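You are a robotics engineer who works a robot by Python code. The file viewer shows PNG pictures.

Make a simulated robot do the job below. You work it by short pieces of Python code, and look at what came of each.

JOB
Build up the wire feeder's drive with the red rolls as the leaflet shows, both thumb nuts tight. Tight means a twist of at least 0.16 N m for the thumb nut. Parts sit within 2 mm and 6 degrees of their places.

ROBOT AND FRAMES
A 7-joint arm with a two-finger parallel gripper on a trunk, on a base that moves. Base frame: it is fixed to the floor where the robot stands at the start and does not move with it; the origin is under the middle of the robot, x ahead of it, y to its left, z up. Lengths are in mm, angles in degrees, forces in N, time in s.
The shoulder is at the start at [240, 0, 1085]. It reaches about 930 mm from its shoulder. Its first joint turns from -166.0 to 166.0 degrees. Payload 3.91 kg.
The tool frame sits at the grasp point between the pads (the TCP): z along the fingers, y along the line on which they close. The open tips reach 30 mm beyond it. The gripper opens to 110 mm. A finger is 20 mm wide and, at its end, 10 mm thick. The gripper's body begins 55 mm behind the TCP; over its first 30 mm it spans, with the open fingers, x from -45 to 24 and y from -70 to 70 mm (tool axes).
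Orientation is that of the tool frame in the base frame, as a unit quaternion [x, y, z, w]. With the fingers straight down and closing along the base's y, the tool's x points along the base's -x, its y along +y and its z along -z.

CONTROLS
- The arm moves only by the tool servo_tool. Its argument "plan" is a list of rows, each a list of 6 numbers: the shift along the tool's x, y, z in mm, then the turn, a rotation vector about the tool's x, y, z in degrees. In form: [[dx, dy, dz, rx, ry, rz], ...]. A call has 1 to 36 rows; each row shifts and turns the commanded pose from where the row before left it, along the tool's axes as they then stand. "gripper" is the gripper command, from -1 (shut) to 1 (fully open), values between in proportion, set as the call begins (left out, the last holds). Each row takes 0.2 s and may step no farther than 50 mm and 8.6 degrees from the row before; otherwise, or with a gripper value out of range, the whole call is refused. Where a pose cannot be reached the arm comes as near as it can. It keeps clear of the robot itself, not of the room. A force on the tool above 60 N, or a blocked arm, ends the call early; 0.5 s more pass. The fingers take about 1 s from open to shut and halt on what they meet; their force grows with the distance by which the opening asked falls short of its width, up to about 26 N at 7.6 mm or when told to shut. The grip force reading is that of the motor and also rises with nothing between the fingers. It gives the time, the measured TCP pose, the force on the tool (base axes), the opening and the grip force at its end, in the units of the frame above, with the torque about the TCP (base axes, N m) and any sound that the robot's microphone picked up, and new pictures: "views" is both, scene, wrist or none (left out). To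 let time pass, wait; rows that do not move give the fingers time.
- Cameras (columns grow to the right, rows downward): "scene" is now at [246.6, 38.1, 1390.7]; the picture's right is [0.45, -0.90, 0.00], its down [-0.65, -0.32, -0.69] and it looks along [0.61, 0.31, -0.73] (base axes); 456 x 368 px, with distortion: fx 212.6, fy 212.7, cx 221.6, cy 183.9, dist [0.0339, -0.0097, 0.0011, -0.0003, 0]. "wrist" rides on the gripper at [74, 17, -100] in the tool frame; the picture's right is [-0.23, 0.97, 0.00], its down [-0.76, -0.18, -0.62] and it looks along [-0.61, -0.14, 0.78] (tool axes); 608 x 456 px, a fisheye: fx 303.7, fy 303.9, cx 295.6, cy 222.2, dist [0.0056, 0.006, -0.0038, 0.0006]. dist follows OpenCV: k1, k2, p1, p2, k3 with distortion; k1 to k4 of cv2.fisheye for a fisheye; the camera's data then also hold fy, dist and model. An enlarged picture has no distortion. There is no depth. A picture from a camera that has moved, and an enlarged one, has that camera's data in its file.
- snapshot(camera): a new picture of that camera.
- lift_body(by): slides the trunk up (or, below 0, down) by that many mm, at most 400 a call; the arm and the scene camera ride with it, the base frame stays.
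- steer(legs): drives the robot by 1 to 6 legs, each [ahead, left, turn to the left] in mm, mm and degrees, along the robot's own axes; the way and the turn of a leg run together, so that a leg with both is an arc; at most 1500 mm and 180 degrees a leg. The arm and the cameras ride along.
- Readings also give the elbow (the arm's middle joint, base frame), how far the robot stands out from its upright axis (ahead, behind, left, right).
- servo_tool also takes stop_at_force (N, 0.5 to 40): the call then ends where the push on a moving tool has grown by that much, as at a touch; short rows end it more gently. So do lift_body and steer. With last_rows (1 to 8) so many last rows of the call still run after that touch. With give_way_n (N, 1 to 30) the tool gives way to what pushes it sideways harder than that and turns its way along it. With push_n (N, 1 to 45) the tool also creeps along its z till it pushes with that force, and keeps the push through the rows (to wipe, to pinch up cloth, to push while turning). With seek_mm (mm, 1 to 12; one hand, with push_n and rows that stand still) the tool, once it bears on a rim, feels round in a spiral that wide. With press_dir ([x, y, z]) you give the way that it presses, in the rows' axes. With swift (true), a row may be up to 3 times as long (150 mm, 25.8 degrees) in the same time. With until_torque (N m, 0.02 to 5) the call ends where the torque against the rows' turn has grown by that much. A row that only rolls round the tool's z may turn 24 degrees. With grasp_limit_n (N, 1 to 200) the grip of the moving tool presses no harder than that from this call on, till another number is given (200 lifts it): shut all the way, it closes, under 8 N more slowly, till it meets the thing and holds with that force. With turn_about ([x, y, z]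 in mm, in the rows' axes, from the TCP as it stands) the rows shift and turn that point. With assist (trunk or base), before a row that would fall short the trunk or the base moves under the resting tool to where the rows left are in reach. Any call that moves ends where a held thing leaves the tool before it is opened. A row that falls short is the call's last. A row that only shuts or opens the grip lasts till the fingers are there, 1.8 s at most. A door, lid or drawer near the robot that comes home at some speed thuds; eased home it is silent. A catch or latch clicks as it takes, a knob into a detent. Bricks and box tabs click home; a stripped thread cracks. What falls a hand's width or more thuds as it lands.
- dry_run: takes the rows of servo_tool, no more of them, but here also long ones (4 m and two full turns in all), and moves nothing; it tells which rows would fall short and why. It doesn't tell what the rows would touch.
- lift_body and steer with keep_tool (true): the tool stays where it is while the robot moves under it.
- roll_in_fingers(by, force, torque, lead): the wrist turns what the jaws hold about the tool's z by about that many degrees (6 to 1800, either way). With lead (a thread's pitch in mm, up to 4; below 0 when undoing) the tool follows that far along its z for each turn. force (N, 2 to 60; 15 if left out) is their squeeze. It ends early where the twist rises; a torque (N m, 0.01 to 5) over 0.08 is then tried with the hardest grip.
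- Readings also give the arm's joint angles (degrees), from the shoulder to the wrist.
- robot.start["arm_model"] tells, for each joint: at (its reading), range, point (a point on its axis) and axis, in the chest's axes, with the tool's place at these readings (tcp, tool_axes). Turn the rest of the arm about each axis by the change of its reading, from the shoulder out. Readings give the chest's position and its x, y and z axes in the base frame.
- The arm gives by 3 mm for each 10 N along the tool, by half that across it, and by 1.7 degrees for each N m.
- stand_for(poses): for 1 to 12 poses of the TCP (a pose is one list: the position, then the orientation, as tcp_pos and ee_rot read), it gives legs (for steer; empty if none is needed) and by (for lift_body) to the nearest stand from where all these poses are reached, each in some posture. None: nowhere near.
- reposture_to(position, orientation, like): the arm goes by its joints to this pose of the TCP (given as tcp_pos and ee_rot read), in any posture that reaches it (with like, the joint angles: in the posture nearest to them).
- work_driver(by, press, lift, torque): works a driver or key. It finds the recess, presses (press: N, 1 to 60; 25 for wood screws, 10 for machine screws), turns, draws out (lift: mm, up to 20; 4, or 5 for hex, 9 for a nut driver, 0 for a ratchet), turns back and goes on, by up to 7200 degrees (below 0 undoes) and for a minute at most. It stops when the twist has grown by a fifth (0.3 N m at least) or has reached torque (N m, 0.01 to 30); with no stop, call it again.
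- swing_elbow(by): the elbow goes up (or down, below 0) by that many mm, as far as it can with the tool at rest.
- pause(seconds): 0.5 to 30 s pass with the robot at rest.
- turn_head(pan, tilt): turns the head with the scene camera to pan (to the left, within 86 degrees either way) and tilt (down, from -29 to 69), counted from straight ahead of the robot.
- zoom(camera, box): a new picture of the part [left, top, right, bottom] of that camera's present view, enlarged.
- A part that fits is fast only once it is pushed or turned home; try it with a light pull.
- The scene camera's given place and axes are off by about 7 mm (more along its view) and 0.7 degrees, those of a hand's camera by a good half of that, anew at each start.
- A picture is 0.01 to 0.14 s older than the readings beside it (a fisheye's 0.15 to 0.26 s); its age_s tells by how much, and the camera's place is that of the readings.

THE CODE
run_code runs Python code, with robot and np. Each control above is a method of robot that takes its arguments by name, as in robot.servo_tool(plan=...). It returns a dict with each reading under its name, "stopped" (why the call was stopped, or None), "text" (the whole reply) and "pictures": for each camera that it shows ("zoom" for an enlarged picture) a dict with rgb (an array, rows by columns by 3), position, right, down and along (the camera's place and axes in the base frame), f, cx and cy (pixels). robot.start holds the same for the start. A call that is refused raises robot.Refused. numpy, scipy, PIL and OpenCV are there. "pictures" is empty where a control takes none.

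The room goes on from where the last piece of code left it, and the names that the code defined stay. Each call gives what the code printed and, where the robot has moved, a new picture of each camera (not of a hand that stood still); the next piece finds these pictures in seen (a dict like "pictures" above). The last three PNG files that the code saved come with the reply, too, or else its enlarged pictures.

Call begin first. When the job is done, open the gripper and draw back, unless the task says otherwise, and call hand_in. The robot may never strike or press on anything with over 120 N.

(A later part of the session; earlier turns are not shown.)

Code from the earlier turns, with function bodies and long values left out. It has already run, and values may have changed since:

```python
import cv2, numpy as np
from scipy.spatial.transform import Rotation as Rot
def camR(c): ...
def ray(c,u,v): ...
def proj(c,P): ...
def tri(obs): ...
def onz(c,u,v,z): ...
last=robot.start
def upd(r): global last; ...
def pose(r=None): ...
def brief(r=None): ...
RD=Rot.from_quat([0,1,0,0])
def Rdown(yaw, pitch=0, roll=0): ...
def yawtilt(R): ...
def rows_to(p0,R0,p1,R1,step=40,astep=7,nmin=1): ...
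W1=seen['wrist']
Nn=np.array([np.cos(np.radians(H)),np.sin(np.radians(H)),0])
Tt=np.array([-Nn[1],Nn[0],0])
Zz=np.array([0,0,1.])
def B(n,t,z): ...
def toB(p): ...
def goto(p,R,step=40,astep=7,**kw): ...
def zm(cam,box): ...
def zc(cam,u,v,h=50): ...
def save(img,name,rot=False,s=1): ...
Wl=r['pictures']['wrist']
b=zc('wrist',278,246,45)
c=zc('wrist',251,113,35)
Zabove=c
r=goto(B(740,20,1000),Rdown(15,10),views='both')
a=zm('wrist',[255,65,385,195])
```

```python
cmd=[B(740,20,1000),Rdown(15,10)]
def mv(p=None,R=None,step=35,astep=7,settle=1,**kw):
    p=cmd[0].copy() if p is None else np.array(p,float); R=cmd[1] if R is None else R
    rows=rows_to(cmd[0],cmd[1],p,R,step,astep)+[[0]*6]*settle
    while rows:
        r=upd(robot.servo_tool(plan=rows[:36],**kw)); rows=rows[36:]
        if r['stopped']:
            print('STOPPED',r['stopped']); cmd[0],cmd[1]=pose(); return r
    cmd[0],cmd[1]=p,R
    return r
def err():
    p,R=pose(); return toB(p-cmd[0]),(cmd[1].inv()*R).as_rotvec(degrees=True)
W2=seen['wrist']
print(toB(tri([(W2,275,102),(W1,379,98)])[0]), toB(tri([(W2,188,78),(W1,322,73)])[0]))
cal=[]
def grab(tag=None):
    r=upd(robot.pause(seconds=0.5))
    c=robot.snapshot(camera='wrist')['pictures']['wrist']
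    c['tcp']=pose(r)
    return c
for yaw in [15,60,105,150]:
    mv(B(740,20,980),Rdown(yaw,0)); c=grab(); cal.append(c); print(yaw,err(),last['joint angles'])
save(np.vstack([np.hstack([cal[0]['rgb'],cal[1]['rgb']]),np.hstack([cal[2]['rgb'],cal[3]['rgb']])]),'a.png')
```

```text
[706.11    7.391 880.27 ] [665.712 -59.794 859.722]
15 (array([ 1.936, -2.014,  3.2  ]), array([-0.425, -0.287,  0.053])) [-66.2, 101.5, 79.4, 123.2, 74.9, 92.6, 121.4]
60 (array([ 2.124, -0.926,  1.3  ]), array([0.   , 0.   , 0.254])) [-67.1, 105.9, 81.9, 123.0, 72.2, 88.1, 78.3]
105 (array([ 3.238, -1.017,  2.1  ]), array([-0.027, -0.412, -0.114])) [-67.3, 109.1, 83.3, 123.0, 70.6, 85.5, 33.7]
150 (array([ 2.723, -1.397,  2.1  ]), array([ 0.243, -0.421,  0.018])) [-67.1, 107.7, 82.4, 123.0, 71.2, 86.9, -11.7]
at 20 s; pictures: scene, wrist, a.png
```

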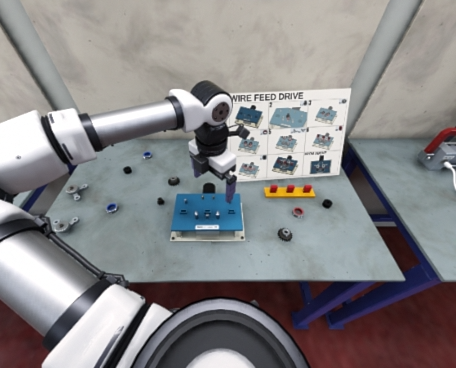

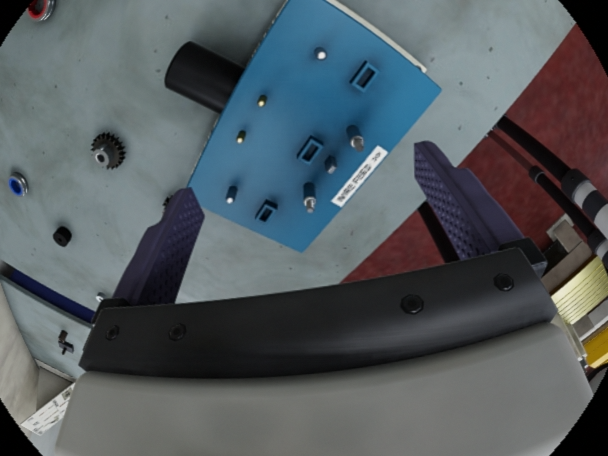

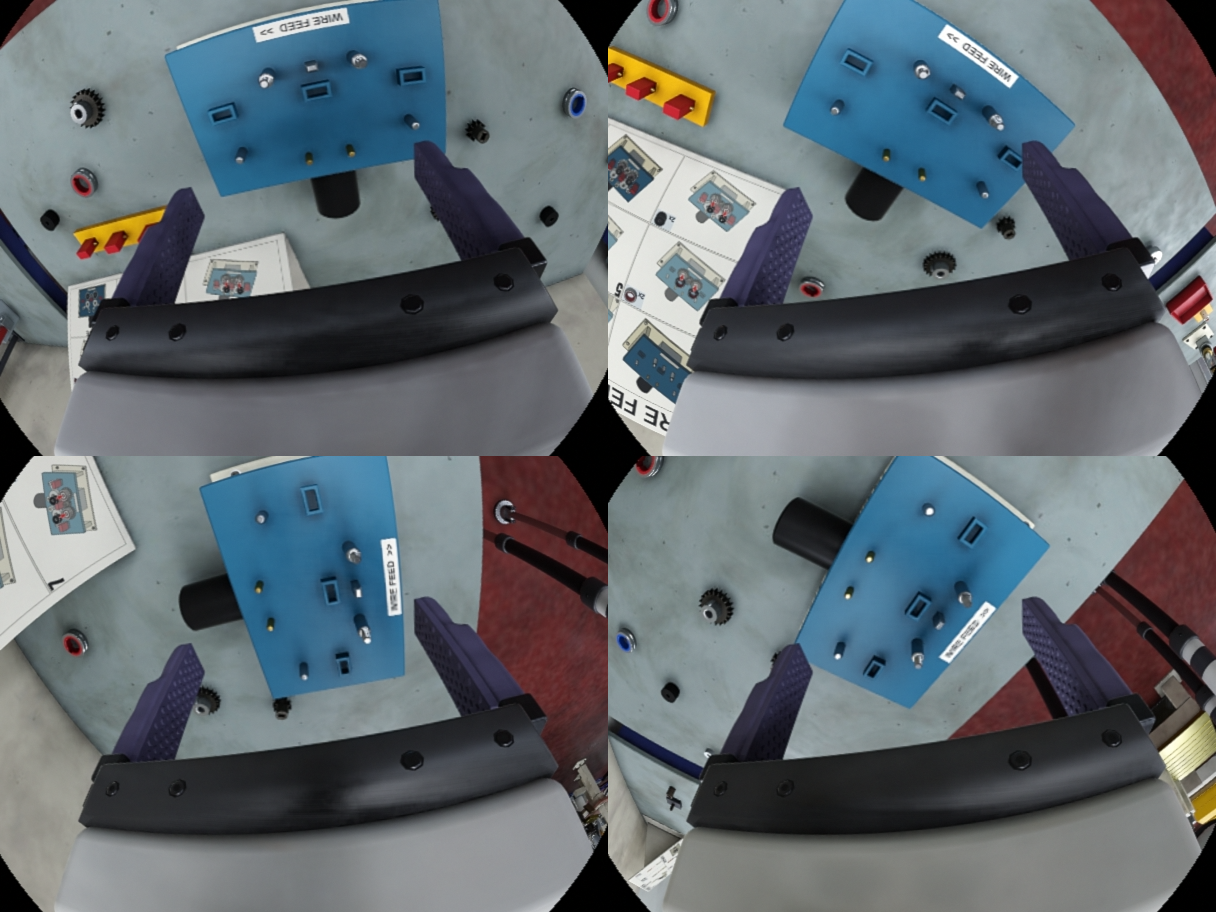

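```python
for n,t,z,yaw,pi,ro in [(730,20,980,195,0,0),(720,30,970,240,5,0),(720,30,960,285,0,0),(700,20,950,240,-10,10),(690,20,950,195,15,0),(720,0,950,150,10,-12),(710,20,945,105,0,0),(700,20,945,105,20,0),(720,40,960,60,-12,10),(710,20,945,15,0,0),(710,20,950,15,20,0),(700,40,960,-25,0,-10)]:
    mv(B(n,t,z),Rdown(yaw,pi,ro)); c=grab(); cal.append(c); print(yaw,err(),last['joint angles'],last['chest position'])
save(np.vstack([np.hstack([c['rgb'] for c in cal[4+4*i:8+4*i]]) for i in range(3)]),'a.png',s=0.6)
```

```text
195 (array([ 1.347, -1.351,  1.6  ]), array([ 0.455,  0.06 , -0.061])) [-68.5, 109.6, 83.1, 125.1, 70.2, 84.5, -57.0] [241.8, 64.5, 1085.1]
240 (array([ 2.373, -1.182,  1.8  ]), array([0.143, 0.245, 0.104])) [-70.6, 108.7, 82.5, 129.7, 76.0, 85.2, -104.8] [241.8, 62.6, 1084.9]
285 (array([ 2.721, -0.654,  2.8  ]), array([-0.112,  0.23 ,  0.046])) [-70.9, 110.8, 86.5, 127.6, 71.5, 80.3, -145.8] [242.8, 64.1, 1086.8]
240 (array([ 2.301, -1.954,  2.1  ]), array([0.093, 0.141, 0.085])) [-65.5, 103.8, 86.7, 122.7, 65.0, 93.2, -101.1] [241.8, 65.0, 1084.5]
195 (array([ 1.7  , -0.563,  1.6  ]), array([0.191, 0.208, 0.073])) [-76.7, 98.7, 79.4, 142.9, 90.5, 83.8, -68.0] [241.9, 65.0, 1084.9]
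150 (array([ 2.51 , -1.966,  1.8  ]), array([ 0.549, -0.155,  0.219])) [-71.2, 89.9, 79.1, 126.8, 74.1, 86.9, -10.4] [241.9, 65.0, 1084.9]
105 (array([ 3.239, -2.089,  1.7  ]), array([-0.049, -0.251, -0.023])) [-68.3, 93.7, 80.2, 130.0, 80.9, 95.4, 27.4] [241.9, 65.0, 1084.9]
105 (array([ 2.341, -1.033,  2.8  ]), array([-0.02, -0.37, -0.1 ])) [-77.4, 83.3, 75.4, 130.0, 73.9, 89.5, 35.9] [241.7, 64.0, 1074.5]
60 (array([ 2.9  , -1.488,  2.   ]), array([-0.051, -0.093,  0.187])) [-74.6, 91.7, 74.7, 137.0, 92.1, 93.3, 74.0] [241.7, 64.0, 1074.5]
15 (array([ 3.045, -2.038,  2.4  ]), array([-0.311, -0.272,  0.182])) [-68.2, 93.9, 78.6, 129.7, 79.9, 96.4, 117.5] [241.7, 64.0, 1074.1]
15 (array([ 2.324, -1.637,  2.6  ]), array([-0.231,  0.061,  0.147])) [-62.0, 102.0, 85.9, 116.5, 61.0, 99.9, 124.0] [241.6, 64.2, 1069.8]
-25 (array([2.334, 0.192, 2.8  ]), array([-0.352, -0.038, -0.195])) [-71.6, 100.8, 77.6, 134.9, 83.0, 95.3, 155.6] [242.1, 64.3, 1072.5]
at 48 s; pictures: scene, wrist, a.png
```

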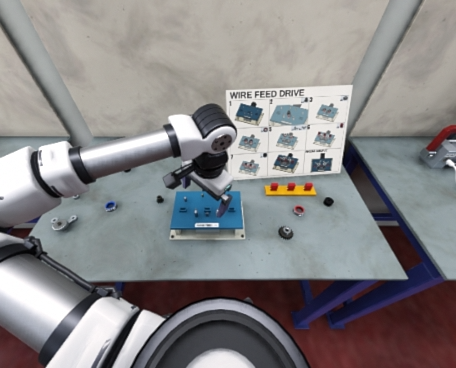

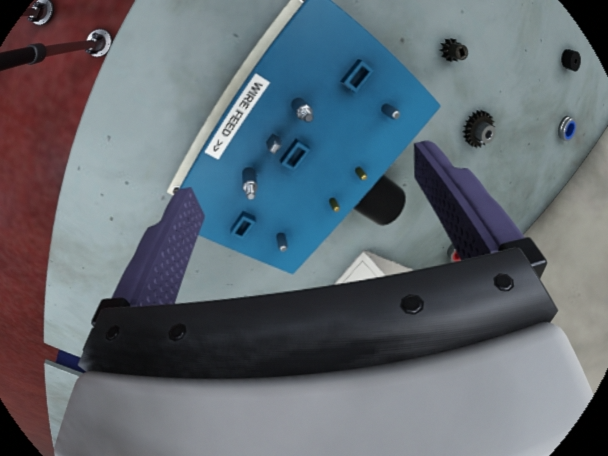

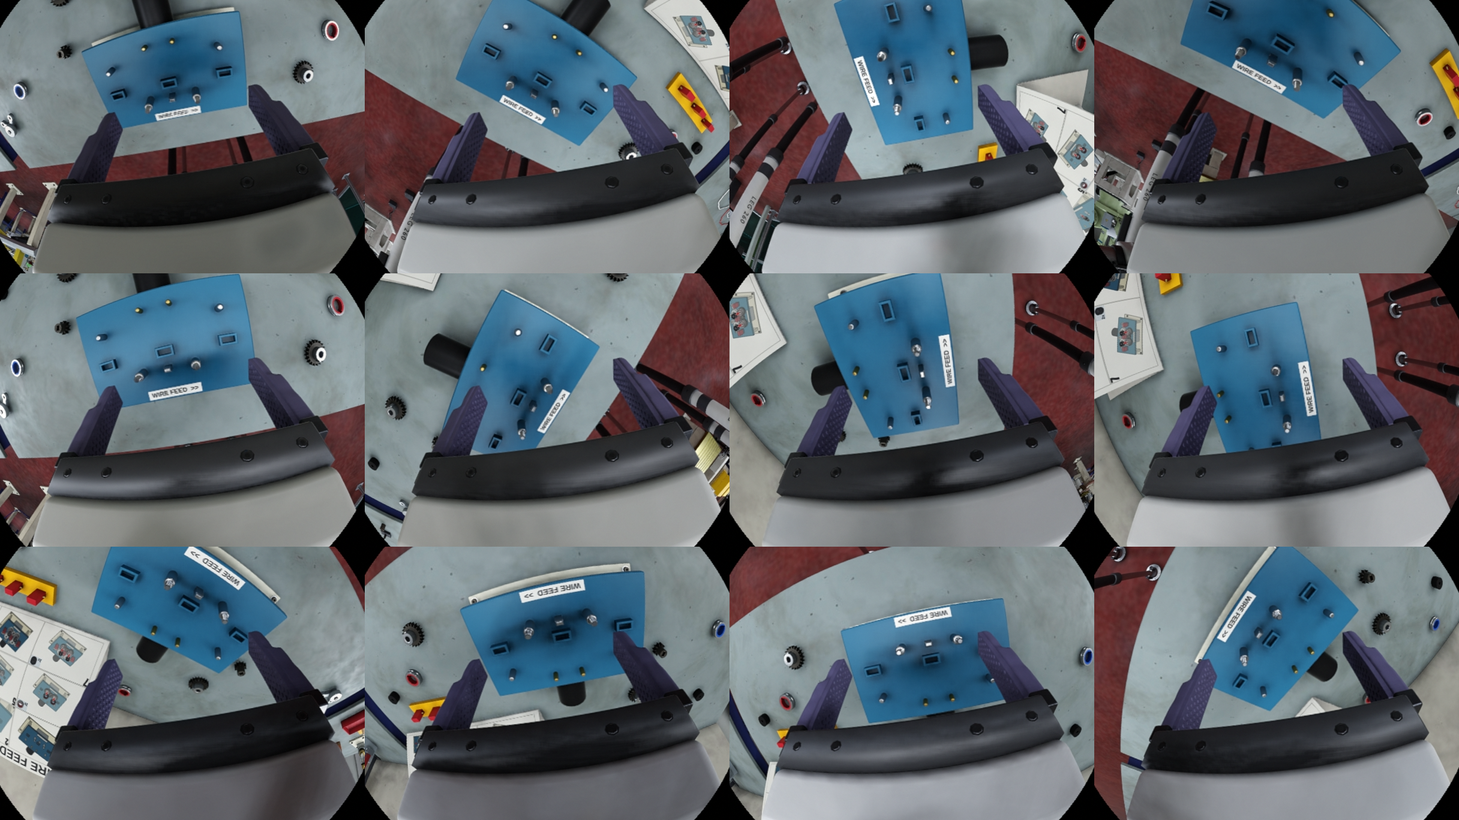

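```python
cmd[0]=cmd[0]+B(2.5,-1.4,2.1)
import pickle,time
pickle.dump(cal,open('cal.pkl','wb'))
gm=np.full((456,608),255,np.uint8)
cv2.fillPoly(gm,[np.array([(0,456),(0,330),(85,295),(110,280),(140,228),(175,183),(195,182),(210,215),(185,292),(300,284),(450,258),(410,178),(410,138),(438,137),(480,170),(525,232),(555,245),(565,320),(608,330),(608,456)],np.int32)],0)
yy,xx=np.mgrid[:456,:608]; gm[np.hypot(xx-295.6,yy-222.2)>325]=0
def ortho(c,n0,t0,z,half,res,mask=False,interp=cv2.INTER_CUBIC):
    # picture: up = +n, left = +t
    hn,ht=(half,half) if np.isscalar(half) else half
    a=np.arange(-int(hn/res),int(hn/res)+1)*res;b=np.arange(-int(ht/res),int(ht/res)+1)*res
    nn,tt=np.meshgrid(n0-a,t0-b,indexing='ij')
    P=nn[...,None]*Nn+tt[...,None]*Tt+z*Zz
    uv=proj(c,P.reshape(-1,3)).reshape(*nn.shape,2).astype(np.float32)
    im=cv2.remap(c['rgb'],uv[...,0],uv[...,1],interp)
    if mask: return im,cv2.remap(gm,uv[...,0],uv[...,1],cv2.INTER_NEAREST)
    return im
ims=[ortho(c,725,20,860,(70,100),0.6) for c in cal]
save(np.vstack([np.hstack(ims[4*i:4*i+4]) for i in range(4)]),'a.png')
ims=[ortho(c,750,20,793,(220,300),1) for c in [cal[0],cal[2],cal[8],cal[14]]]
save(np.vstack([np.hstack(ims[2*i:2*i+2]) for i in range(2)]),'b.png')
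```

```text
at 48 s; pictures: a.png, b.png
```

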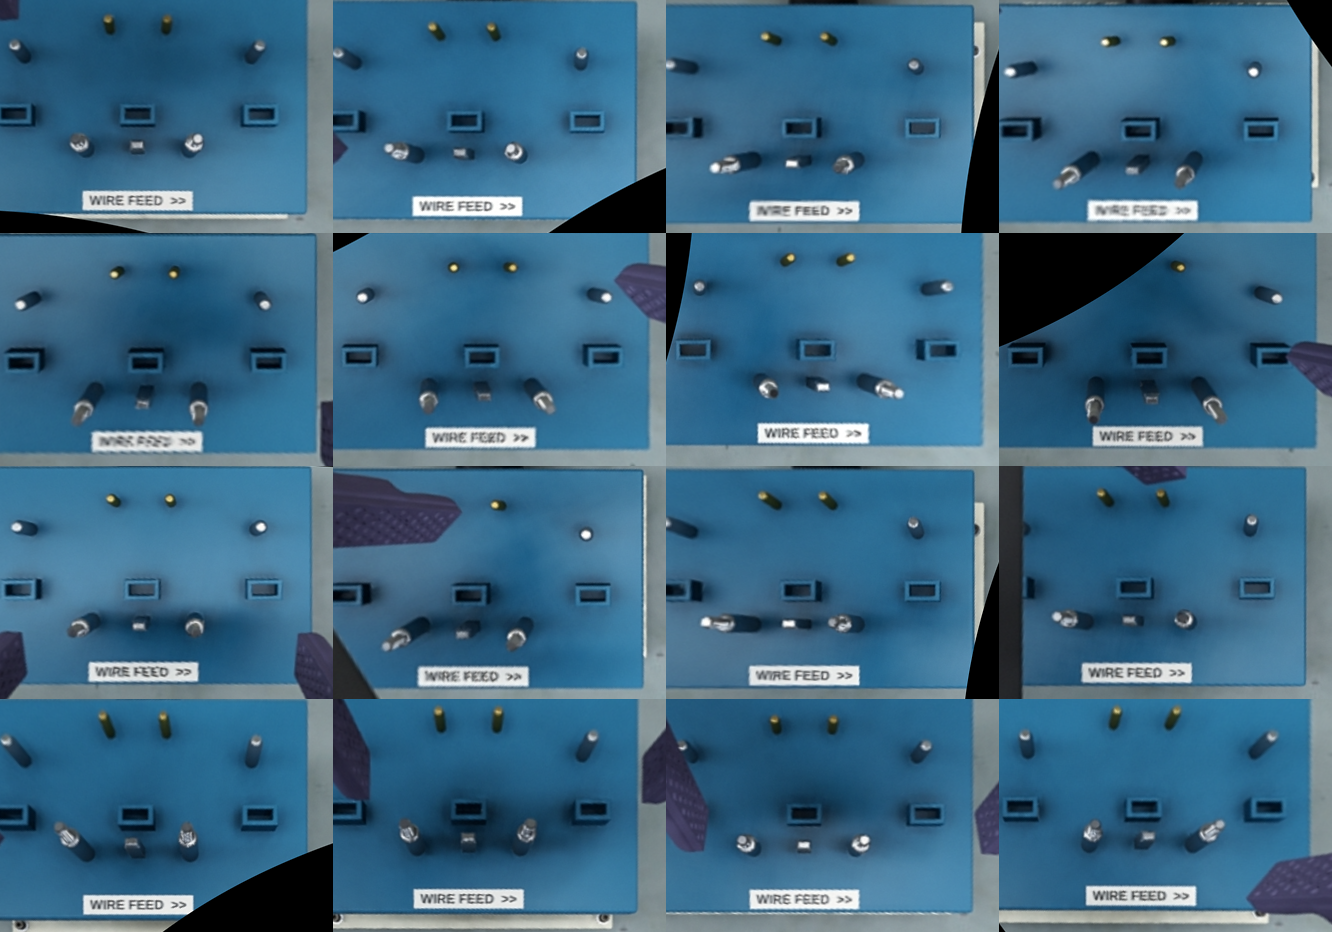

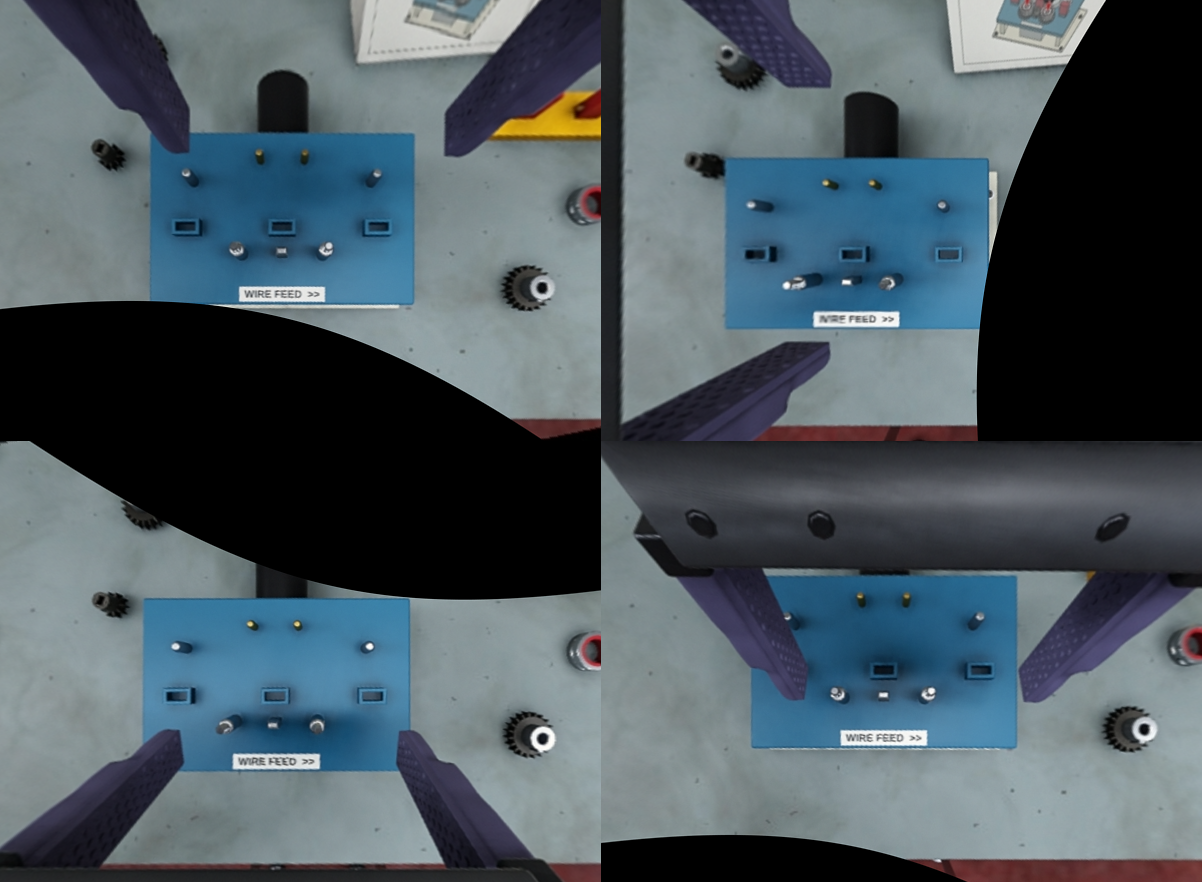

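```python
from scipy.optimize import least_squares
from scipy.sparse import lil_matrix
# nominal hand-eye
ts=[];rs=[]
for c in cal:
    p,R=c['tcp']; ts.append(R.inv().apply(c['position']-p)); rs.append((R.inv()*Rot.from_matrix(camR(c))))
t_nom=np.mean(ts,0);R_nom=Rot.concatenate(rs).mean()
print(t_nom,np.std(ts,0),np.std([(R_nom.inv()*r).as_rotvec(degrees=True) for r in rs],0)); print(R_nom.as_matrix().T)
def toolpose(c):
    Rc=Rot.from_matrix(camR(c));R=Rc*R_nom.inv();return np.array(c['position'])-R.apply(t_nom),R
HE=np.zeros(6)
def fix(c,he=None,dp=None):
    he=HE if he is None else he
    p,R=toolpose(c)
    if dp is not None:
        p=p+dp[:3];R=Rot.from_rotvec(dp[3:],degrees=True)*R
    M=(R*R_nom*Rot.from_rotvec(he[3:6],degrees=True)).as_matrix()
    d=dict(c);d['position']=p+R.apply(t_nom+he[:3]);d['right'],d['down'],d['along']=M[:,0],M[:,1],M[:,2];d['tool']=(p,R)
    return d
obs=[]
for i,c in enumerate(cal):
    im=ortho(c,673,38,860,(18,50),0.25)
    m=(im[...,0].astype(int)>130).astype(np.uint8)
    m=cv2.morphologyEx(m,cv2.MORPH_CLOSE,np.ones((9,9),np.uint8))
    cs,_=cv2.findContours(m,cv2.RETR_EXTERNAL,cv2.CHAIN_APPROX_NONE)
    best=None
    for k in cs:
        (x,y),(w,h),a=cv2.minAreaRect(k)
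        if 58<max(w,h)*.25<72 and 9<min(w,h)*.25<14: best=cv2.boxPoints(((x,y),(w,h),a))
    if best is None: print('none',i);continue
    best=best[np.argsort(best[:,0])]
    for j,q in enumerate([best[:2].mean(0),best[2:].mean(0)]):
        P=B(673+18-q[1]*.25,38+50-q[0]*.25,860); obs.append((i,j,proj(c,P)[0]))
def res(x):
    cs=[fix(c,x[:6]) for c in cal]
    return np.concatenate([proj(cs[i],x[6+3*j:9+3*j])[0]-uv for i,j,uv in obs]+[x[:3]/5,x[3:6]/0.5])
s=least_squares(res,np.r_[np.zeros(6),B(673,70,860),B(673,5,860)])
print(s.x[:6],toB(s.x[6:9]),toB(s.x[9:12]),np.std(s.fun))
HE=s.x[:6].copy()
```

```text
[ 73.486  17.502 -99.633] [1.07  0.958 0.566] [0.067 0.077 0.071]
[[-0.228  0.974  0.   ]
 [-0.762 -0.178 -0.623]
 [-0.606 -0.142  0.782]]
none 0
none 3
none 5
none 6
none 9
none 14
[-2.81  -2.958  4.53   0.306 -0.147 -0.316] [674.474  65.276 865.55 ] [674.589   2.703 865.204] 0.8028022224518744
at 48 s; pictures: none, as the robot has not moved
```

```python
for c in cal:
    p,R=toolpose(c);print(toB(p-c['tcp'][0]),(c['tcp'][1].inv()*R).as_rotvec(degrees=True), c['tcp'][1].inv().apply(c['position']-c['tcp'][0]))
for i in range(3):
    r=robot.snapshot(camera='wrist');print(r['pictures']['wrist']['position'],r['pictures']['wrist']['along'],r.get('tcp_pos'))
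    r=robot.pause(seconds=0.5);print(r['tcp_pos'],r['ee_rot'],r['joint angles'],r['chest position'])
```

```text
[ 0.411 -1.42   0.499] [0.034 0.093 0.04 ] [  72.896   16.196 -100.249]
[-0.019 -0.136  0.395] [-0.065  0.119  0.08 ] [  73.363   17.408 -100.2  ]
[-1.456 -1.18  -0.085] [-0.032  0.051 -0.056] [ 74.592  18.833 -99.63 ]
[-1.03  -1.658 -0.836] [-0.036  0.007 -0.056] [ 73.94   19.271 -98.829]
[ 0.722 -1.597  0.542] [-0.088  0.048 -0.095] [  74.152   18.819 -100.275]
[-0.825 -0.267  0.7  ] [-0.024  0.005 -0.041] [  72.784   17.011 -100.413]
[ 0.363 -1.41   0.483] [ 0.079 -0.095 -0.051] [ 72.258  17.938 -99.975]
[-0.042 -0.219  0.076] [-0.036  0.05  -0.017] [ 73.211  17.531 -99.772]
[ 0.749  0.584 -0.197] [ 0.112 -0.046 -0.101] [ 74.267  16.983 -99.151]
[-0.55   1.169 -0.478] [-0.042 -0.081  0.044] [ 72.331  17.01  -99.371]
[-1.117 -0.812 -0.232] [-0.051 -0.083 -0.004] [ 74.444  18.524 -99.312]
[ 0.47  -0.768 -0.335] [0.129 0.069 0.163] [ 73.926  17.466 -99.109]
[-0.938 -2.311  0.63 ] [-0.024 -0.075 -0.001] [  75.728   16.307 -100.457]
[-0.307  0.619 -1.069] [-0.001 -0.006 -0.073] [ 73.833  18.019 -98.555]
[ 0.487 -1.285 -0.435] [ 0.047 -0.003 -0.043] [ 72.893  16.243 -99.379]
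[ 1.005 -2.481 -0.345] [-0.001 -0.054  0.213] [ 71.154  16.468 -99.449]
[ 602.6  249.  1063.5] [ 0.551 -0.256 -0.794] None
[668.0, 220.6, 962.8] [0.214, 0.973, 0.088, 0.02] [-71.6, 100.8, 77.6, 134.9, 83.0, 95.3, 155.6] [242.1, 64.3, 1072.5]
[ 602.6  249.  1063.6] [ 0.551 -0.256 -0.794] None
[668.0, 220.6, 962.8] [0.214, 0.973, 0.088, 0.02] [-71.6, 100.8, 77.6, 134.9, 83.0, 95.3, 155.6] [242.1, 64.3, 1072.5]
[ 602.6  249.  1063.5] [ 0.551 -0.256 -0.794] None
[668.0, 220.6, 962.8] [0.214, 0.973, 0.088, 0.02] [-71.6, 100.8, 77.6, 134.9, 83.0, 95.3, 155.6] [242.1, 64.3, 1072.5]
at 49 s; pictures: scene, wrist
```

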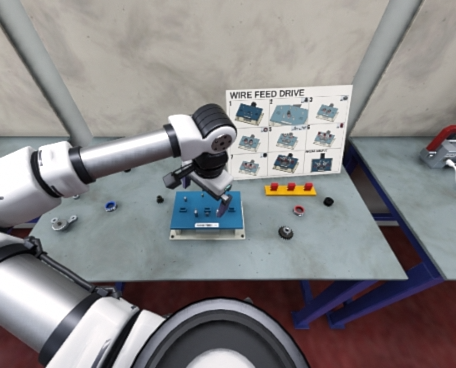

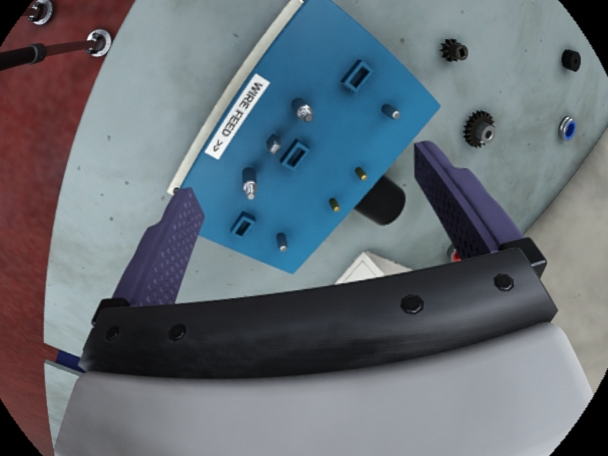

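```python
def gray(im): return cv2.cvtColor(im,cv2.COLOR_RGB2GRAY).astype(np.float32)
def match(ci,cr,Pb,half,res,search):
    # find patch around Pb (bench coords) of reference view in view ci ; returns uv in ci, score
    T,mt=ortho(cr,*Pb,half,res,True)
    I,mi=ortho(ci,*Pb,half+search,res,True)
    if mt.min()==0: return None
    T=cv2.GaussianBlur(gray(T),(0,0),1.5);I=cv2.GaussianBlur(gray(I),(0,0),1.5)
    M=cv2.matchTemplate(I,T,cv2.TM_CCOEFF_NORMED)
    y,x=np.unravel_index(M.argmax(),M.shape)
    if x in(0,M.shape[1]-1) or y in (0,M.shape[0]-1): return None
    if mi[y:y+T.shape[0],x:x+T.shape[1]].min()==0: return None
    dx=(M[y,x-1]-M[y,x+1])/(2*(M[y,x-1]-2*M[y,x]+M[y,x+1]));dy=(M[y-1,x]-M[y+1,x])/(2*(M[y-1,x]-2*M[y,x]+M[y+1,x]))
    P=B(Pb[0]-(y+dy-(M.shape[0]-1)/2)*res,Pb[1]-(x+dx-(M.shape[1]-1)/2)*res,Pb[2])
    return proj(ci,P)[0],M[y,x]
cf=[fix(c) for c in cal]
ims=[ortho(c,725,34,865.4,(80,115),0.5) for c in [cf[0],cf[8],cf[14],cf[6]]]
save(np.vstack([np.hstack(ims[2*i:2*i+2]) for i in range(2)]),'a.png')
# mosaic of the table at several z for sharpness
def mosaic(cs,n0,t0,z,half,res):
    A=[];
    for c in cs:
        im,m=ortho(c,n0,t0,z,half,res,True);im=im.astype(np.float32);im[m==0]=np.nan;A.append(im)
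    import warnings
    with warnings.catch_warnings():
        warnings.simplefilter('ignore');return np.nan_to_num(np.nanmedian(np.array(A),0))
save(np.hstack([mosaic(cf,750,20,z,(220,300),1) for z in (795,800)]),'b.png')
```

```text
at 49 s; pictures: a.png, b.png
```

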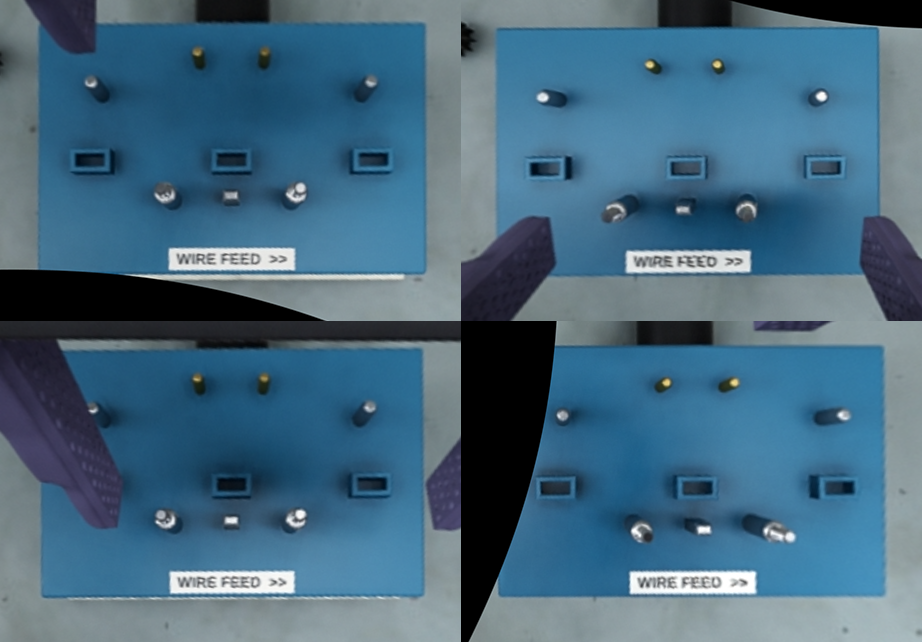

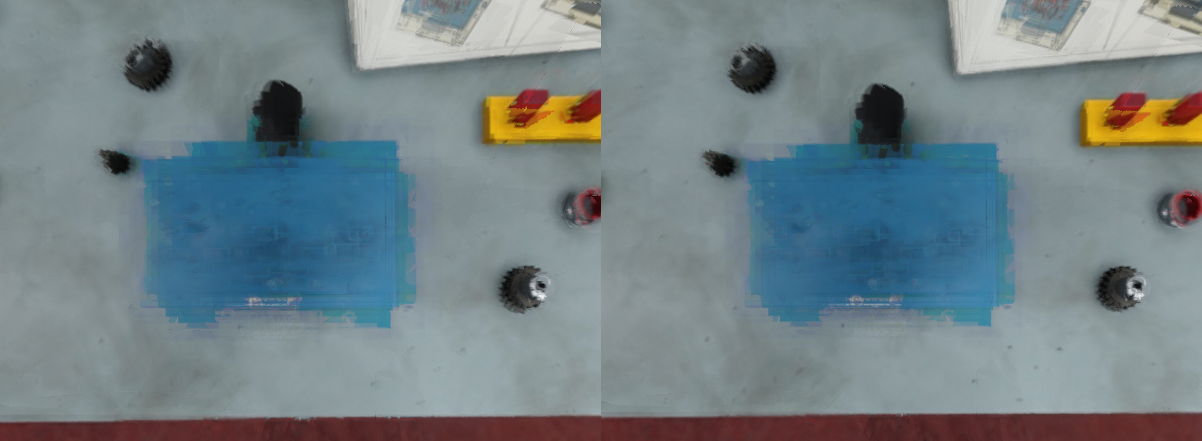

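```python
feat=[]  # (Pb, half, refidx)
for Pb,h,ref in [((674.5,62,865.4),9,0),((674.5,34,865.4),9,0),((674.5,6,865.4),9,0),((668,-62,865.4),5,14),((792,-62,865.4),5,8),((792,130,865.4),5,8),((668,130,865.4),5,14),((724,34,871),11,14),((724,-35,871),11,8),((724,103,871),11,0)]:
    feat.append([np.array(Pb,float),h,ref])
# speckles
sp=[]
for i,c in enumerate(cf):
    im,m=ortho(c,780,20,800,(210,380),1,True);g=gray(im)
    d=cv2.GaussianBlur(g,(0,0),4)-cv2.GaussianBlur(g,(0,0),1.3)
    sat=im.max(2).astype(int)-im.min(2)
    ok=((m>0)&(sat<35)&(g>95)&(g<200)).astype(np.uint8);ok=cv2.erode(ok,np.ones((21,21),np.uint8))
    mx=cv2.dilate(d,np.ones((9,9),np.uint8))
    for y,x in zip(*np.where((d==mx)&(d>4.5)&(ok>0))):
        n,t=780+210-y,20+380-x
        if n>890 and t<-20: continue
        sp.append((d[y,x],n,t,i))
sp.sort(reverse=True)
for d,n,t,i in sp:
    if all(np.hypot(n-f[0][0],t-f[0][1])>10 for f in feat[10:]): feat.append([np.array([n,t,800.]),7,i])
print(len(feat))
def collect(cf,search):
    obs=[]
    for j,(Pb,h,ref) in enumerate(feat):
        o=[]
        for i in range(len(cf)):
            if i==ref: o.append((i,j,proj(cf[i],B(*Pb))[0]));continue
            m=match(cf[i],cf[ref],Pb,h,0.5,search)
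            if m and m[1]>0.8:o.append((i,j,m[0]))
        if len(o)>=3: obs+=o
    return obs
def ba(obs,sp=1.0,sr=0.2):
    js=sorted({j for i,j,u in obs});ji={j:k for k,j in enumerate(js)};N=len(cal)
    I=np.array([o[0] for o in obs]);J=np.array([ji[o[1]] for o in obs]);U=np.array([o[2] for o in obs])
    def res(x):
        dp=x[6:6+6*N].reshape(N,6);P=x[6+6*N:].reshape(-1,3);out=np.zeros_like(U)
        for i in range(N):
            k=I==i
            if k.any(): out[k]=proj(fix(cal[i],x[:6],dp[i]),P[J[k]])-U[k]
        return np.r_[out.ravel()/0.3,(dp/np.array([sp]*3+[sr]*3)).ravel(),x[:3]/5,x[3:6]/0.5]
    x0=np.r_[HE,DP.ravel(),np.array([B(*feat[j][0]) for j in js]).ravel()]
    s=least_squares(res,x0,loss='soft_l1',f_scale=1.5,max_nfev=25)
    e=s.fun[:U.size].reshape(-1,2)*.3
    return s.x[:6],s.x[6:6+6*N].reshape(N,6),dict(zip(js,s.x[6+6*N:].reshape(-1,3))),e
DP=np.zeros((len(cal),6))
t0=time.time()
obs=collect(cf,6);print(len(obs),time.time()-t0)
HE,DP,PT,e=ba(obs);print(HE,np.median(np.abs(e)),time.time()-t0)
print(DP)
```

```text
66
348 3.1686158180236816
[-0.191 -3.428  2.611  0.205  0.122 -0.235] 0.07196293789473174 24.077635526657104
[[-0.601  0.594 -0.959 -0.062 -0.047  0.039]
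 [ 0.339 -0.66   0.262  0.053 -0.057  0.094]
 [ 0.592  0.256 -0.032  0.091 -0.024 -0.021]
 [-0.114  0.598  0.934 -0.008 -0.001 -0.009]
 [-0.387  0.313 -0.719  0.004  0.052 -0.048]
 [ 0.263 -0.428  0.01   0.025 -0.074 -0.049]
 [-0.267 -0.115 -1.107  0.108 -0.027 -0.015]
 [ 0.087  0.38   0.063 -0.002  0.028 -0.028]
 [ 0.149 -1.931  0.714 -0.049  0.009 -0.061]
 [ 0.307 -0.274  0.261 -0.023  0.057  0.005]
 [ 0.257  0.309  0.356  0.019 -0.092  0.015]
 [-0.459 -0.235 -0.176 -0.089  0.078  0.025]
 [ 0.143  1.242 -0.482 -0.006 -0.024 -0.025]
 [ 0.316 -0.862  0.23  -0.051  0.132 -0.013]
 [-0.084  0.425  0.414  0.059 -0.026 -0.012]
 [-0.59  -0.138  0.015 -0.019  0.012  0.063]]
at 49 s; pictures: none, as the robot has not moved
```

```python
A=[];Bq=[]
for i,c in enumerate(cal):
    p,R=fix(c,HE,DP[i])['tool']
    A.append(np.r_[toB(p-c['tcp'][0]),(R*c['tcp'][1].inv()).as_rotvec(degrees=True)])
    Bq.append(np.r_[toB(DP[i,:3]),DP[i,3:]])
    print(A[-1],Bq[-1])
print(np.mean(A,0),np.std(A,0));print(np.std(Bq,0))
for j in PT:
    if j<20: print(j,toB(PT[j]))
z=np.array([toB(PT[j]) for j in PT if j>=10]);print(np.median(z[:,2]))
```

```text
[-0.016 -0.69  -0.461 -0.119  0.035 -0.   ] [-0.427  0.73  -0.959 -0.062 -0.047  0.039]
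[ 0.138 -0.861  0.656 -0.018  0.059  0.015] [ 0.157 -0.725  0.262  0.053 -0.057  0.094]
[-0.818 -1.085 -0.117  0.034 -0.007  0.035] [ 0.639  0.094 -0.032  0.091 -0.024 -0.021]
[-0.986 -1.051  0.098 -0.043  0.011  0.048] [ 0.045  0.607  0.934 -0.008 -0.001 -0.009]
[ 0.429 -1.195 -0.177 -0.069 -0.018  0.047] [-0.293  0.402 -0.719  0.004  0.052 -0.048]
[-0.682 -0.748  0.709  0.016 -0.1   -0.01 ] [ 0.143 -0.482  0.01   0.025 -0.074 -0.049]
[ 0.075 -1.452 -0.624 -0.004  0.025  0.036] [-0.288 -0.042 -1.107  0.108 -0.027 -0.015]
[ 0.14   0.126  0.139  0.026 -0.027 -0.013] [ 0.182  0.344  0.063 -0.002  0.028 -0.028]
[ 0.393 -1.319  0.517  0.018  0.074  0.065] [-0.356 -1.904  0.714 -0.049  0.009 -0.061]
[-0.325  0.825 -0.217 -0.014  0.133 -0.06 ] [ 0.225 -0.345  0.261 -0.023  0.057  0.005]
[-0.789 -0.58   0.124  0.086 -0.021  0.02 ] [ 0.328  0.232  0.356  0.019 -0.092  0.015]
[-0.034 -0.876 -0.511 -0.111 -0.11  -0.085] [-0.504 -0.108 -0.176 -0.089  0.078  0.025]
[-0.479 -1.149  0.148  0.068 -0.043 -0.006] [ 0.459  1.163 -0.482 -0.006 -0.024 -0.025]
[-0.225 -0.295 -0.839 -0.049  0.125  0.06 ] [ 0.082 -0.915  0.23  -0.051  0.132 -0.013]
[ 0.516 -0.854 -0.021  0.031 -0.036  0.044] [ 0.029  0.432  0.414  0.059 -0.026 -0.012]
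[ 0.399 -2.462 -0.329 -0.024 -0.002 -0.156] [-0.605  0.019  0.015 -0.019  0.012  0.063]
[-0.141 -0.854 -0.056 -0.011  0.006  0.003] [0.475 0.692 0.432 0.056 0.067 0.058]
[0.35  0.712 0.548 0.053 0.057 0.04 ]
1 [672.058  34.916 862.082]
2 [672.1     6.228 862.039]
3 [666.799 -65.023 859.563]
5 [793.503 127.876 862.524]
6 [666.325 135.563 859.774]
8 [725.13  -37.984 870.126]
9 [721.92  104.818 870.041]
10 [ 620.454 -139.118  799.888]
11 [621.809 -89.013 799.891]
12 [660.084  19.2   797.05 ]
13 [568.285 -98.759 800.   ]
14 [588.342 -53.498 800.006]
15 [799.034 279.351 800.399]
16 [ 714.844 -128.074  799.803]
17 [ 601.537 -115.463  799.975]
18 [887.203   7.977 800.471]
19 [661.697 -87.05  800.601]
799.9574130005926
at 49 s; pictures: none, as the robot has not moved
```

```python
cf=[fix(c,HE,DP[i]) for i,c in enumerate(cal)]
feat=[]
for Pb,h,ref in [((672,62,862),9,14),((672,34,862),9,14),((672,6,862),9,14),((724,33,870),11,14),((724,-38,870),11,8),((724,104,870),11,0)]:
    feat.append([np.array(Pb,float),h,ref])
NF=len(feat)
def speckles(c,n0,t0,half):
    im,m=ortho(c,n0,t0,800,half,1,True);g=gray(im)
    d=cv2.GaussianBlur(g,(0,0),4)-cv2.GaussianBlur(g,(0,0),1.3)
    sat=im.max(2).astype(int)-im.min(2)
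    ok=((m>0)&(sat<35)&(g>85)&(g<200)).astype(np.uint8);ok=cv2.erode(ok,np.ones((21,21),np.uint8))
    mx=cv2.dilate(d,np.ones((9,9),np.uint8));out=[]
    for y,x in zip(*np.where((d==mx)&(d>3.5)&(ok>0))):
        n,t=n0+half[0]-y,t0+half[1]-x
        if n>890 and t<-20: continue
        if 645<n<810 and -85<t<150: continue
        if n<565: continue
        out.append((d[y,x],n,t))
    return out
sp=[(*s,i) for i,c in enumerate(cf) for s in speckles(c,780,20,(210,380))]
sp.sort(reverse=True)
for d,n,t,i in sp:
    if all(np.hypot(n-f[0][0],t-f[0][1])>10 for f in feat[NF:]): feat.append([np.array([n,t,800.]),7,i])
obs=collect(cf,3);print(len(feat),len(obs))
cmds=[(740,20,980)]*4+[(730,20,980),(720,30,970),(720,30,960),(700,20,950),(690,20,950),(720,0,950),(710,20,945),(700,20,945),(720,40,960),(710,20,945),(710,20,950),(700,40,960)]
def ba2(obs):
    js=sorted({j for i,j,u in obs});ji={j:k for k,j in enumerate(js)};N=len(cal)
    I=np.array([o[0] for o in obs]);J=np.array([ji[o[1]] for o in obs]);U=np.array([o[2] for o in obs])
    tp=[toolpose(c) for c in cal]; tab=np.array([j>=NF for j in js])
    def res(x):
        dp=x[12:12+6*N].reshape(N,6);P=x[12+6*N:].reshape(-1,3);out=np.zeros_like(U);pr=[]
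        for i in range(N):
            k=I==i;f=fix(cal[i],x[:6],dp[i])
            if k.any(): out[k]=proj(f,P[J[k]])-U[k]
            p,R=f['tool']
            pr+=[(p-cal[i]['tcp'][0])/0.55,(R*cal[i]['tcp'][1].inv()).as_rotvec(degrees=True)/0.07,(p-B(*cmds[i])-x[6:9])/0.4,(dp[i,:3]-x[9:12])/0.6,dp[i,3:]/0.07]
        return np.r_[out.ravel()/0.15,np.concatenate(pr),x[:3]/5,x[3:6]/0.5,(P[tab,2]-P[tab,2].mean())/0.3]
    x0=np.r_[HE,B(2.5,-1.4,2.1),0,0,0,DP.ravel(),np.array([B(*feat[j][0]) for j in js]).ravel()]
    s=least_squares(res,x0,loss='soft_l1',f_scale=2,max_nfev=15)
    e=s.fun[:U.size].reshape(-1,2)*.15
    cov=np.linalg.inv(s.jac.T@s.jac);print('sd',np.sqrt(np.diag(cov))[:12]);print('off',toB(s.x[6:9]),toB(s.x[9:12]))
    return s.x[:6],s.x[12:12+6*N].reshape(N,6),dict(zip(js,s.x[12+6*N:].reshape(-1,3))),e
HE,DP,PT,e=ba2(obs);print(HE,np.median(np.abs(e)))
for j in PT:
    if j<NF: print(j,toB(PT[j]))
z=np.array([toB(PT[j]) for j in PT if j>=NF]);print(len(z),np.median(z[:,2]),z[:,2].std())
```

```text
92 504
sd [0.28  0.137 0.556 0.017 0.046 0.062 0.186 0.19  0.186 0.223 0.231 0.225]
off [ 2.455 -1.298  2.166] [0.15  0.87  0.044]
[-0.035 -3.604  1.43   0.218  0.208 -0.344] 0.07430072285424671
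0 [671.896  62.843 862.714]
1 [671.936  34.84  862.695]
2 [672.004   6.766 862.655]
4 [724.642 -36.93  870.552]
5 [723.94  105.159 870.474]
80 800.178210933497 0.40971578836986366
at 49 s; pictures: none, as the robot has not moved
```

```python
cf=[fix(c,HE,DP[i]) for i,c in enumerate(cal)]
MAP=[]
for j,P in PT.items():
    Pb,h,ref=feat[j]
    # keep the point on the ray through the template centre
    uv=proj(cf[ref],B(*Pb))[0]
    zz=P[2]
    MAP.append(dict(P=P,Pb=toB(onz(cf[ref],*uv,zz)),h=h,ref=cf[ref]))
CO=B(0.15,0.87,0.04)
def locate(c,tcp,verbose=True,extend=False):
    p0,R0=toolpose(c)
    d0=np.r_[(CO+(tcp[0]-p0))/2,(tcp[1]*R0.inv()).as_rotvec(degrees=True)/2]
    f=fix(c,HE,d0);Ps=[];U=[]
    for m in MAP:
        uv=proj(f,m['P'])[0]
        if not(8<uv[0]<600 and 8<uv[1]<330) or gm[int(uv[1]),int(uv[0])]==0: continue
        if np.linalg.norm(m['P']-f['position'])>420: continue
        r=match(f,m['ref'],m['Pb'],m['h'],0.5,2.5)
        if r and r[1]>0.8: Ps.append(m['P']);U.append(r[0])
    d=d0;e=0
    if len(Ps)>=3:
        Ps=np.array(Ps);U=np.array(U)
        def res(d): return np.r_[(proj(fix(c,HE,d),Ps)-U).ravel()/0.18,(d-d0)/np.array([.4]*3+[.05]*3)]
        s=least_squares(res,d0,loss='soft_l1',f_scale=1.5);d=s.x;e=np.median(np.abs(s.fun[:-6]))*.18
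    if verbose: print('located with',len(Ps),'pts, res %.2f'%e,'corr',np.round(toB(d[:3]-d0[:3]),2),np.round(d[3:]-d0[3:],2))
    f=fix(c,HE,d);f['dp']=d
    if extend:
        q=toB(f['position'])
        for dd,n,t in sorted(speckles(f,q[0],q[1],(250,250)),reverse=True):
            if all(np.hypot(n-m['Pb'][0],t-m['Pb'][1])>10 for m in MAP): MAP.append(dict(P=B(n,t,800.2),Pb=np.array([n,t,800.2]),h=7,ref=f))
    return f
def look(extend=False,verbose=True):
    global V
    c=grab();V=locate(c,c['tcp'],verbose,extend)
    p,R=V['tool']
    if verbose: print('tool',np.round(toB(p),2),np.round(yawtilt(R),2),'cmd',np.round(toB(cmd[0]),2),np.round(yawtilt(cmd[1]),2))
    return V
def zat(Pb,size):
    # enlarged wrist picture about a bench point; size = half width in mm ; pose from V
    P=B(*Pb);uv=proj(V,P)[0];h=max(size/np.linalg.norm(P-V['position'])*304,25)
    h=min(h,uv[0],uv[1],607-uv[0],455-uv[1]) if min(uv[0],uv[1],607-uv[0],455-uv[1])>15 else h
    box=[max(0,uv[0]-h),max(0,uv[1]-h),min(608,uv[0]+h),min(456,uv[1]+h)]
    z=zm('wrist',box)
    for k in('position','right','down','along','tool'): z[k]=V[k]
    return z
def grid(im,n0,t0,half,res,step=5,lab=True):
    hn,ht=(half,half) if np.isscalar(half) else half
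    im=np.ascontiguousarray(im).copy();cy=int(hn/res);cx=int(ht/res);ov=im.copy()
    for n in np.arange(np.ceil((n0-hn)/step)*step,n0+hn,step):
        y=int(round(cy-(n-n0)/res));cv2.line(ov,(0,y),(im.shape[1],y),(255,255,0),1)
        if lab:cv2.putText(im,'%g'%n,(0,y-2),0,0.35,(255,255,0),1);cv2.putText(ov,'%g'%n,(0,y-2),0,0.35,(255,255,0),1)
    for t in np.arange(np.ceil((t0-ht)/step)*step,t0+ht,step):
        x=int(round(cx-(t-t0)/res));cv2.line(ov,(x,0),(x,im.shape[0]),(255,255,0),1)
        if lab:cv2.putText(im,'%g'%t,(x+2,10),0,0.35,(255,255,0),1);cv2.putText(ov,'%g'%t,(x+2,10),0,0.35,(255,255,0),1)
    return cv2.addWeighted(im,0.75,ov,0.25,0)
def og(c,n0,t0,z,half,res=0.1,step=5,gain=1):
    im=ortho(c,n0,t0,z,half,res)
    if gain!=1: im=(255*(im/255.)**(1/gain)).astype(np.uint8)
    return grid(im,n0,t0,half,res,step)
PV={}
for name,(n,t,z,yaw,pi) in dict(A=(730,30,935,15,20),Bv=(725,36,935,195,10),C=(715,45,935,105,0)).items():
    mv(B(n,t,z),Rdown(yaw,pi));look()
    PV[name]=dict(base=V,mid=zat((708,34,880),50),back=zat((770,34,872),35),L=zat((742,102,872),35),R=zat((742,-35,872),35))
save(np.hstack([PV[k]['mid']['rgb'] for k in PV]),'a.png')
```

```text
located with 30 pts, res 0.10 corr [0.27 1.54 1.8 ] [0.05 0.05 0.18]
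tool [730.3   30.53 937.24] [15.1  19.71 -0.3 ] cmd [730.  30. 935.] [15. 20.  0.]
located with 15 pts, res 0.12 corr [0.3  1.18 1.21] [0.   0.06 0.17]
tool [728.42  32.41 935.97] [-39.95  18.19   3.69] cmd [725.  36. 935.] [-165.   10.   -0.]
located with 15 pts, res 0.10 corr [ 0.12  1.49 -0.04] [0.02 0.1  0.12]
tool [727.48  31.36 935.92] [-40.43  18.18   3.71] cmd [715.  45. 935.] [105.   0.   0.]
at 55 s; pictures: scene, wrist, a.png
```

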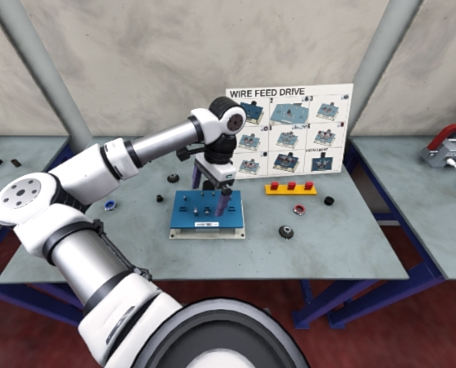

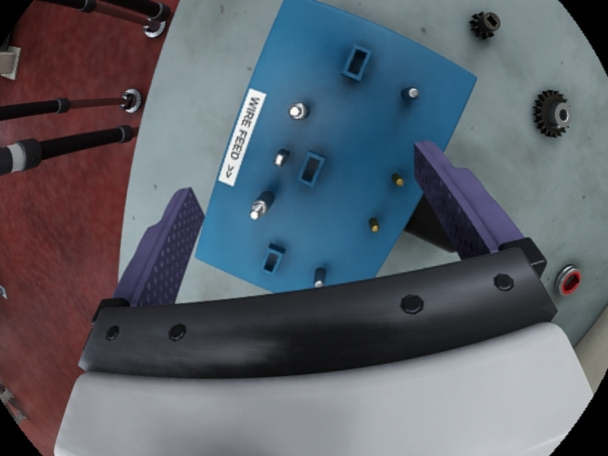

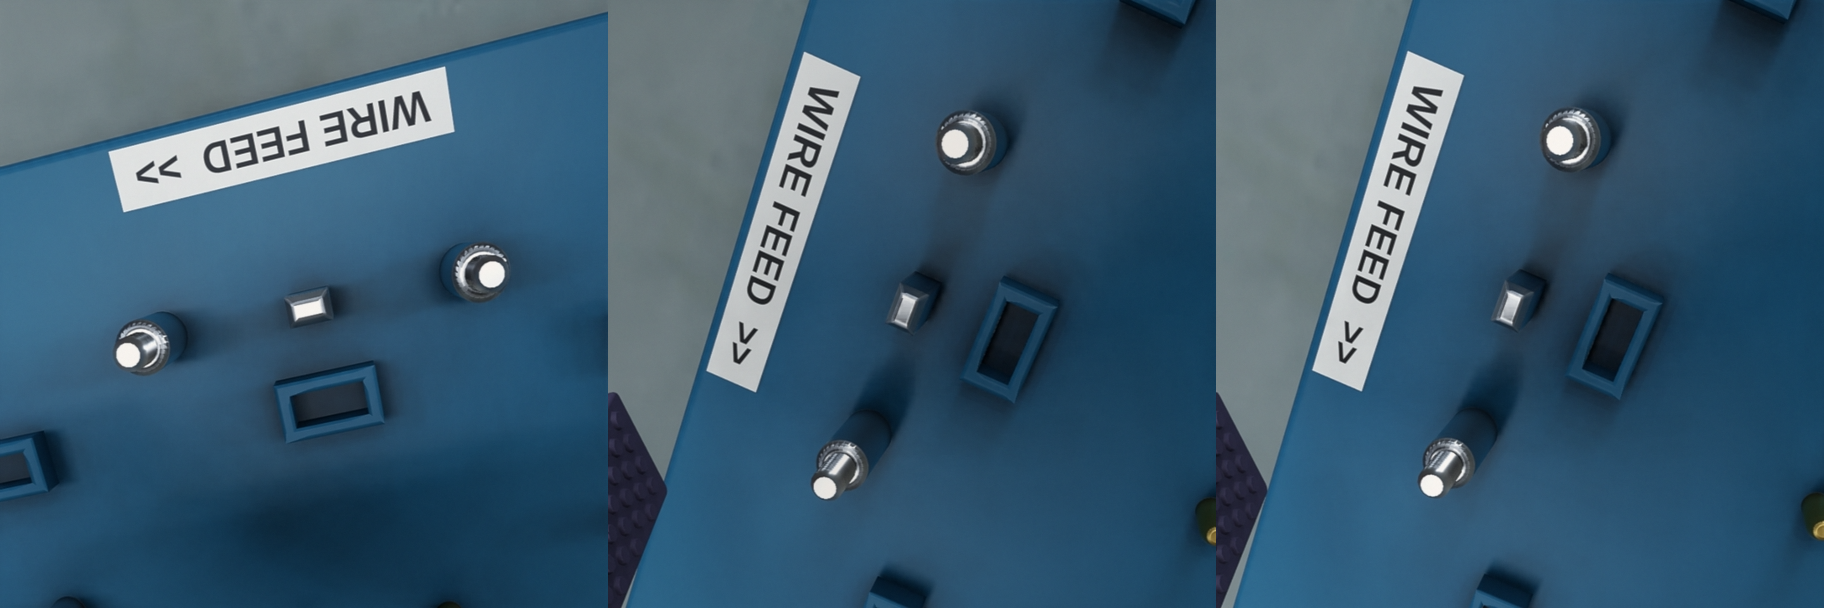

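```python
r=upd(robot.servo_tool(plan=[[0,0,0,0,0,-5]]));print(r['text'])
def uw(y): return (y+45)%360-45
def ypr(R):
    # invert Rdown
    e=(R*RD.inv()).as_euler('ZYX',degrees=True); return np.array([uw(e[0]),e[1],-e[2]])
print(ypr(Rdown(200,10,5)))
def path_rows(p0,R0,p1,R1,step=35,astep=7):
    a0,a1=ypr(R0),ypr(R1)
    n=int(max(1,np.ceil(np.linalg.norm(p1-p0)/step),np.ceil(np.linalg.norm(a1-a0)/astep)))
    rows=[];R=R0
    for i in range(1,n+1):
        Rn=Rdown(*(a0+(a1-a0)*i/n))
        rows.append([*map(float,R.inv().apply((p1-p0)/n)),*map(float,(R.inv()*Rn).as_rotvec(degrees=True))]);R=Rn
    return rows
STD=('time_s','tcp_pos','ee_rot','contact_force','ft_torque','width','grasp_force','joint angles','elbow','joints allow','trunk travel','robot x','stands out','chest','head pan')
def extra(r):
    return [l for l in r['text'].split('\n') if not l.startswith(STD)]
def mv(p=None,R=None,step=35,astep=7,settle=1,**kw):
    p=cmd[0].copy() if p is None else np.array(p,float); R=cmd[1] if R is None else R
    rows=path_rows(cmd[0],cmd[1],p,R,step,astep)+[[0]*6]*settle
    while rows:
        r=upd(robot.servo_tool(plan=rows[:36],**kw)); rows=rows[36:]
        x=[l for l in extra(r) if 'mean' not in l]
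        if x: print('NOTE',x)
        if r['stopped'] or any('short' in l for l in x):
            print('STOPPED',r['stopped']); cmd[0],cmd[1]=pose(); return r
    cmd[0],cmd[1]=p,R
    e=err()
    if np.linalg.norm(e[0])>4 or np.linalg.norm(e[1])>1.5: print('OFF by',e)
    return r
cmd[0],cmd[1]=pose()
brief()
```

```text
time_s: 56.0
tcp_pos: [695.0, 217.3, 936.1]
ee_rot: [0.308, 0.938, 0.031, -0.158]
contact_force: [0.6, -0.4, 0.2]
ft_torque: [-0.02, 0.0, 0.02]
width: 110.1
grasp_force: 0.1
joint angles: [-57.9, 94.2, 82.9, 118.7, 77.1, 111.8, 168.5]
elbow: [479.3, 422.4, 1100.7]
joints allow a turn about the tool's z of: [0.0, -350.0]
trunk travel left (down, up): [-583.0, 99.0]
robot x, y, heading: [104.1, 27.4, 14.7]
stands out: [719.0, 340.0, 349.0, 340.0]
chest position: [242.5, 64.0, 1069.2]
chest axes: [[0.9667, 0.2559, -0.0004], [-0.2559, 0.9667, -0.0001], [0.0004, 0.0002, 1.0]]
head pan, tilt: [0.1, 48.1]
[200.  10.   5.]
t 56.0 p [695.  217.3 936.1] yaw/tilt [-35.99  18.39   2.22] F [0.6, -0.4, 0.2] T [-0.02, 0.0, 0.02] w 110.1 gf 0.1 stop None
at 56 s; pictures: scene, wrist
```

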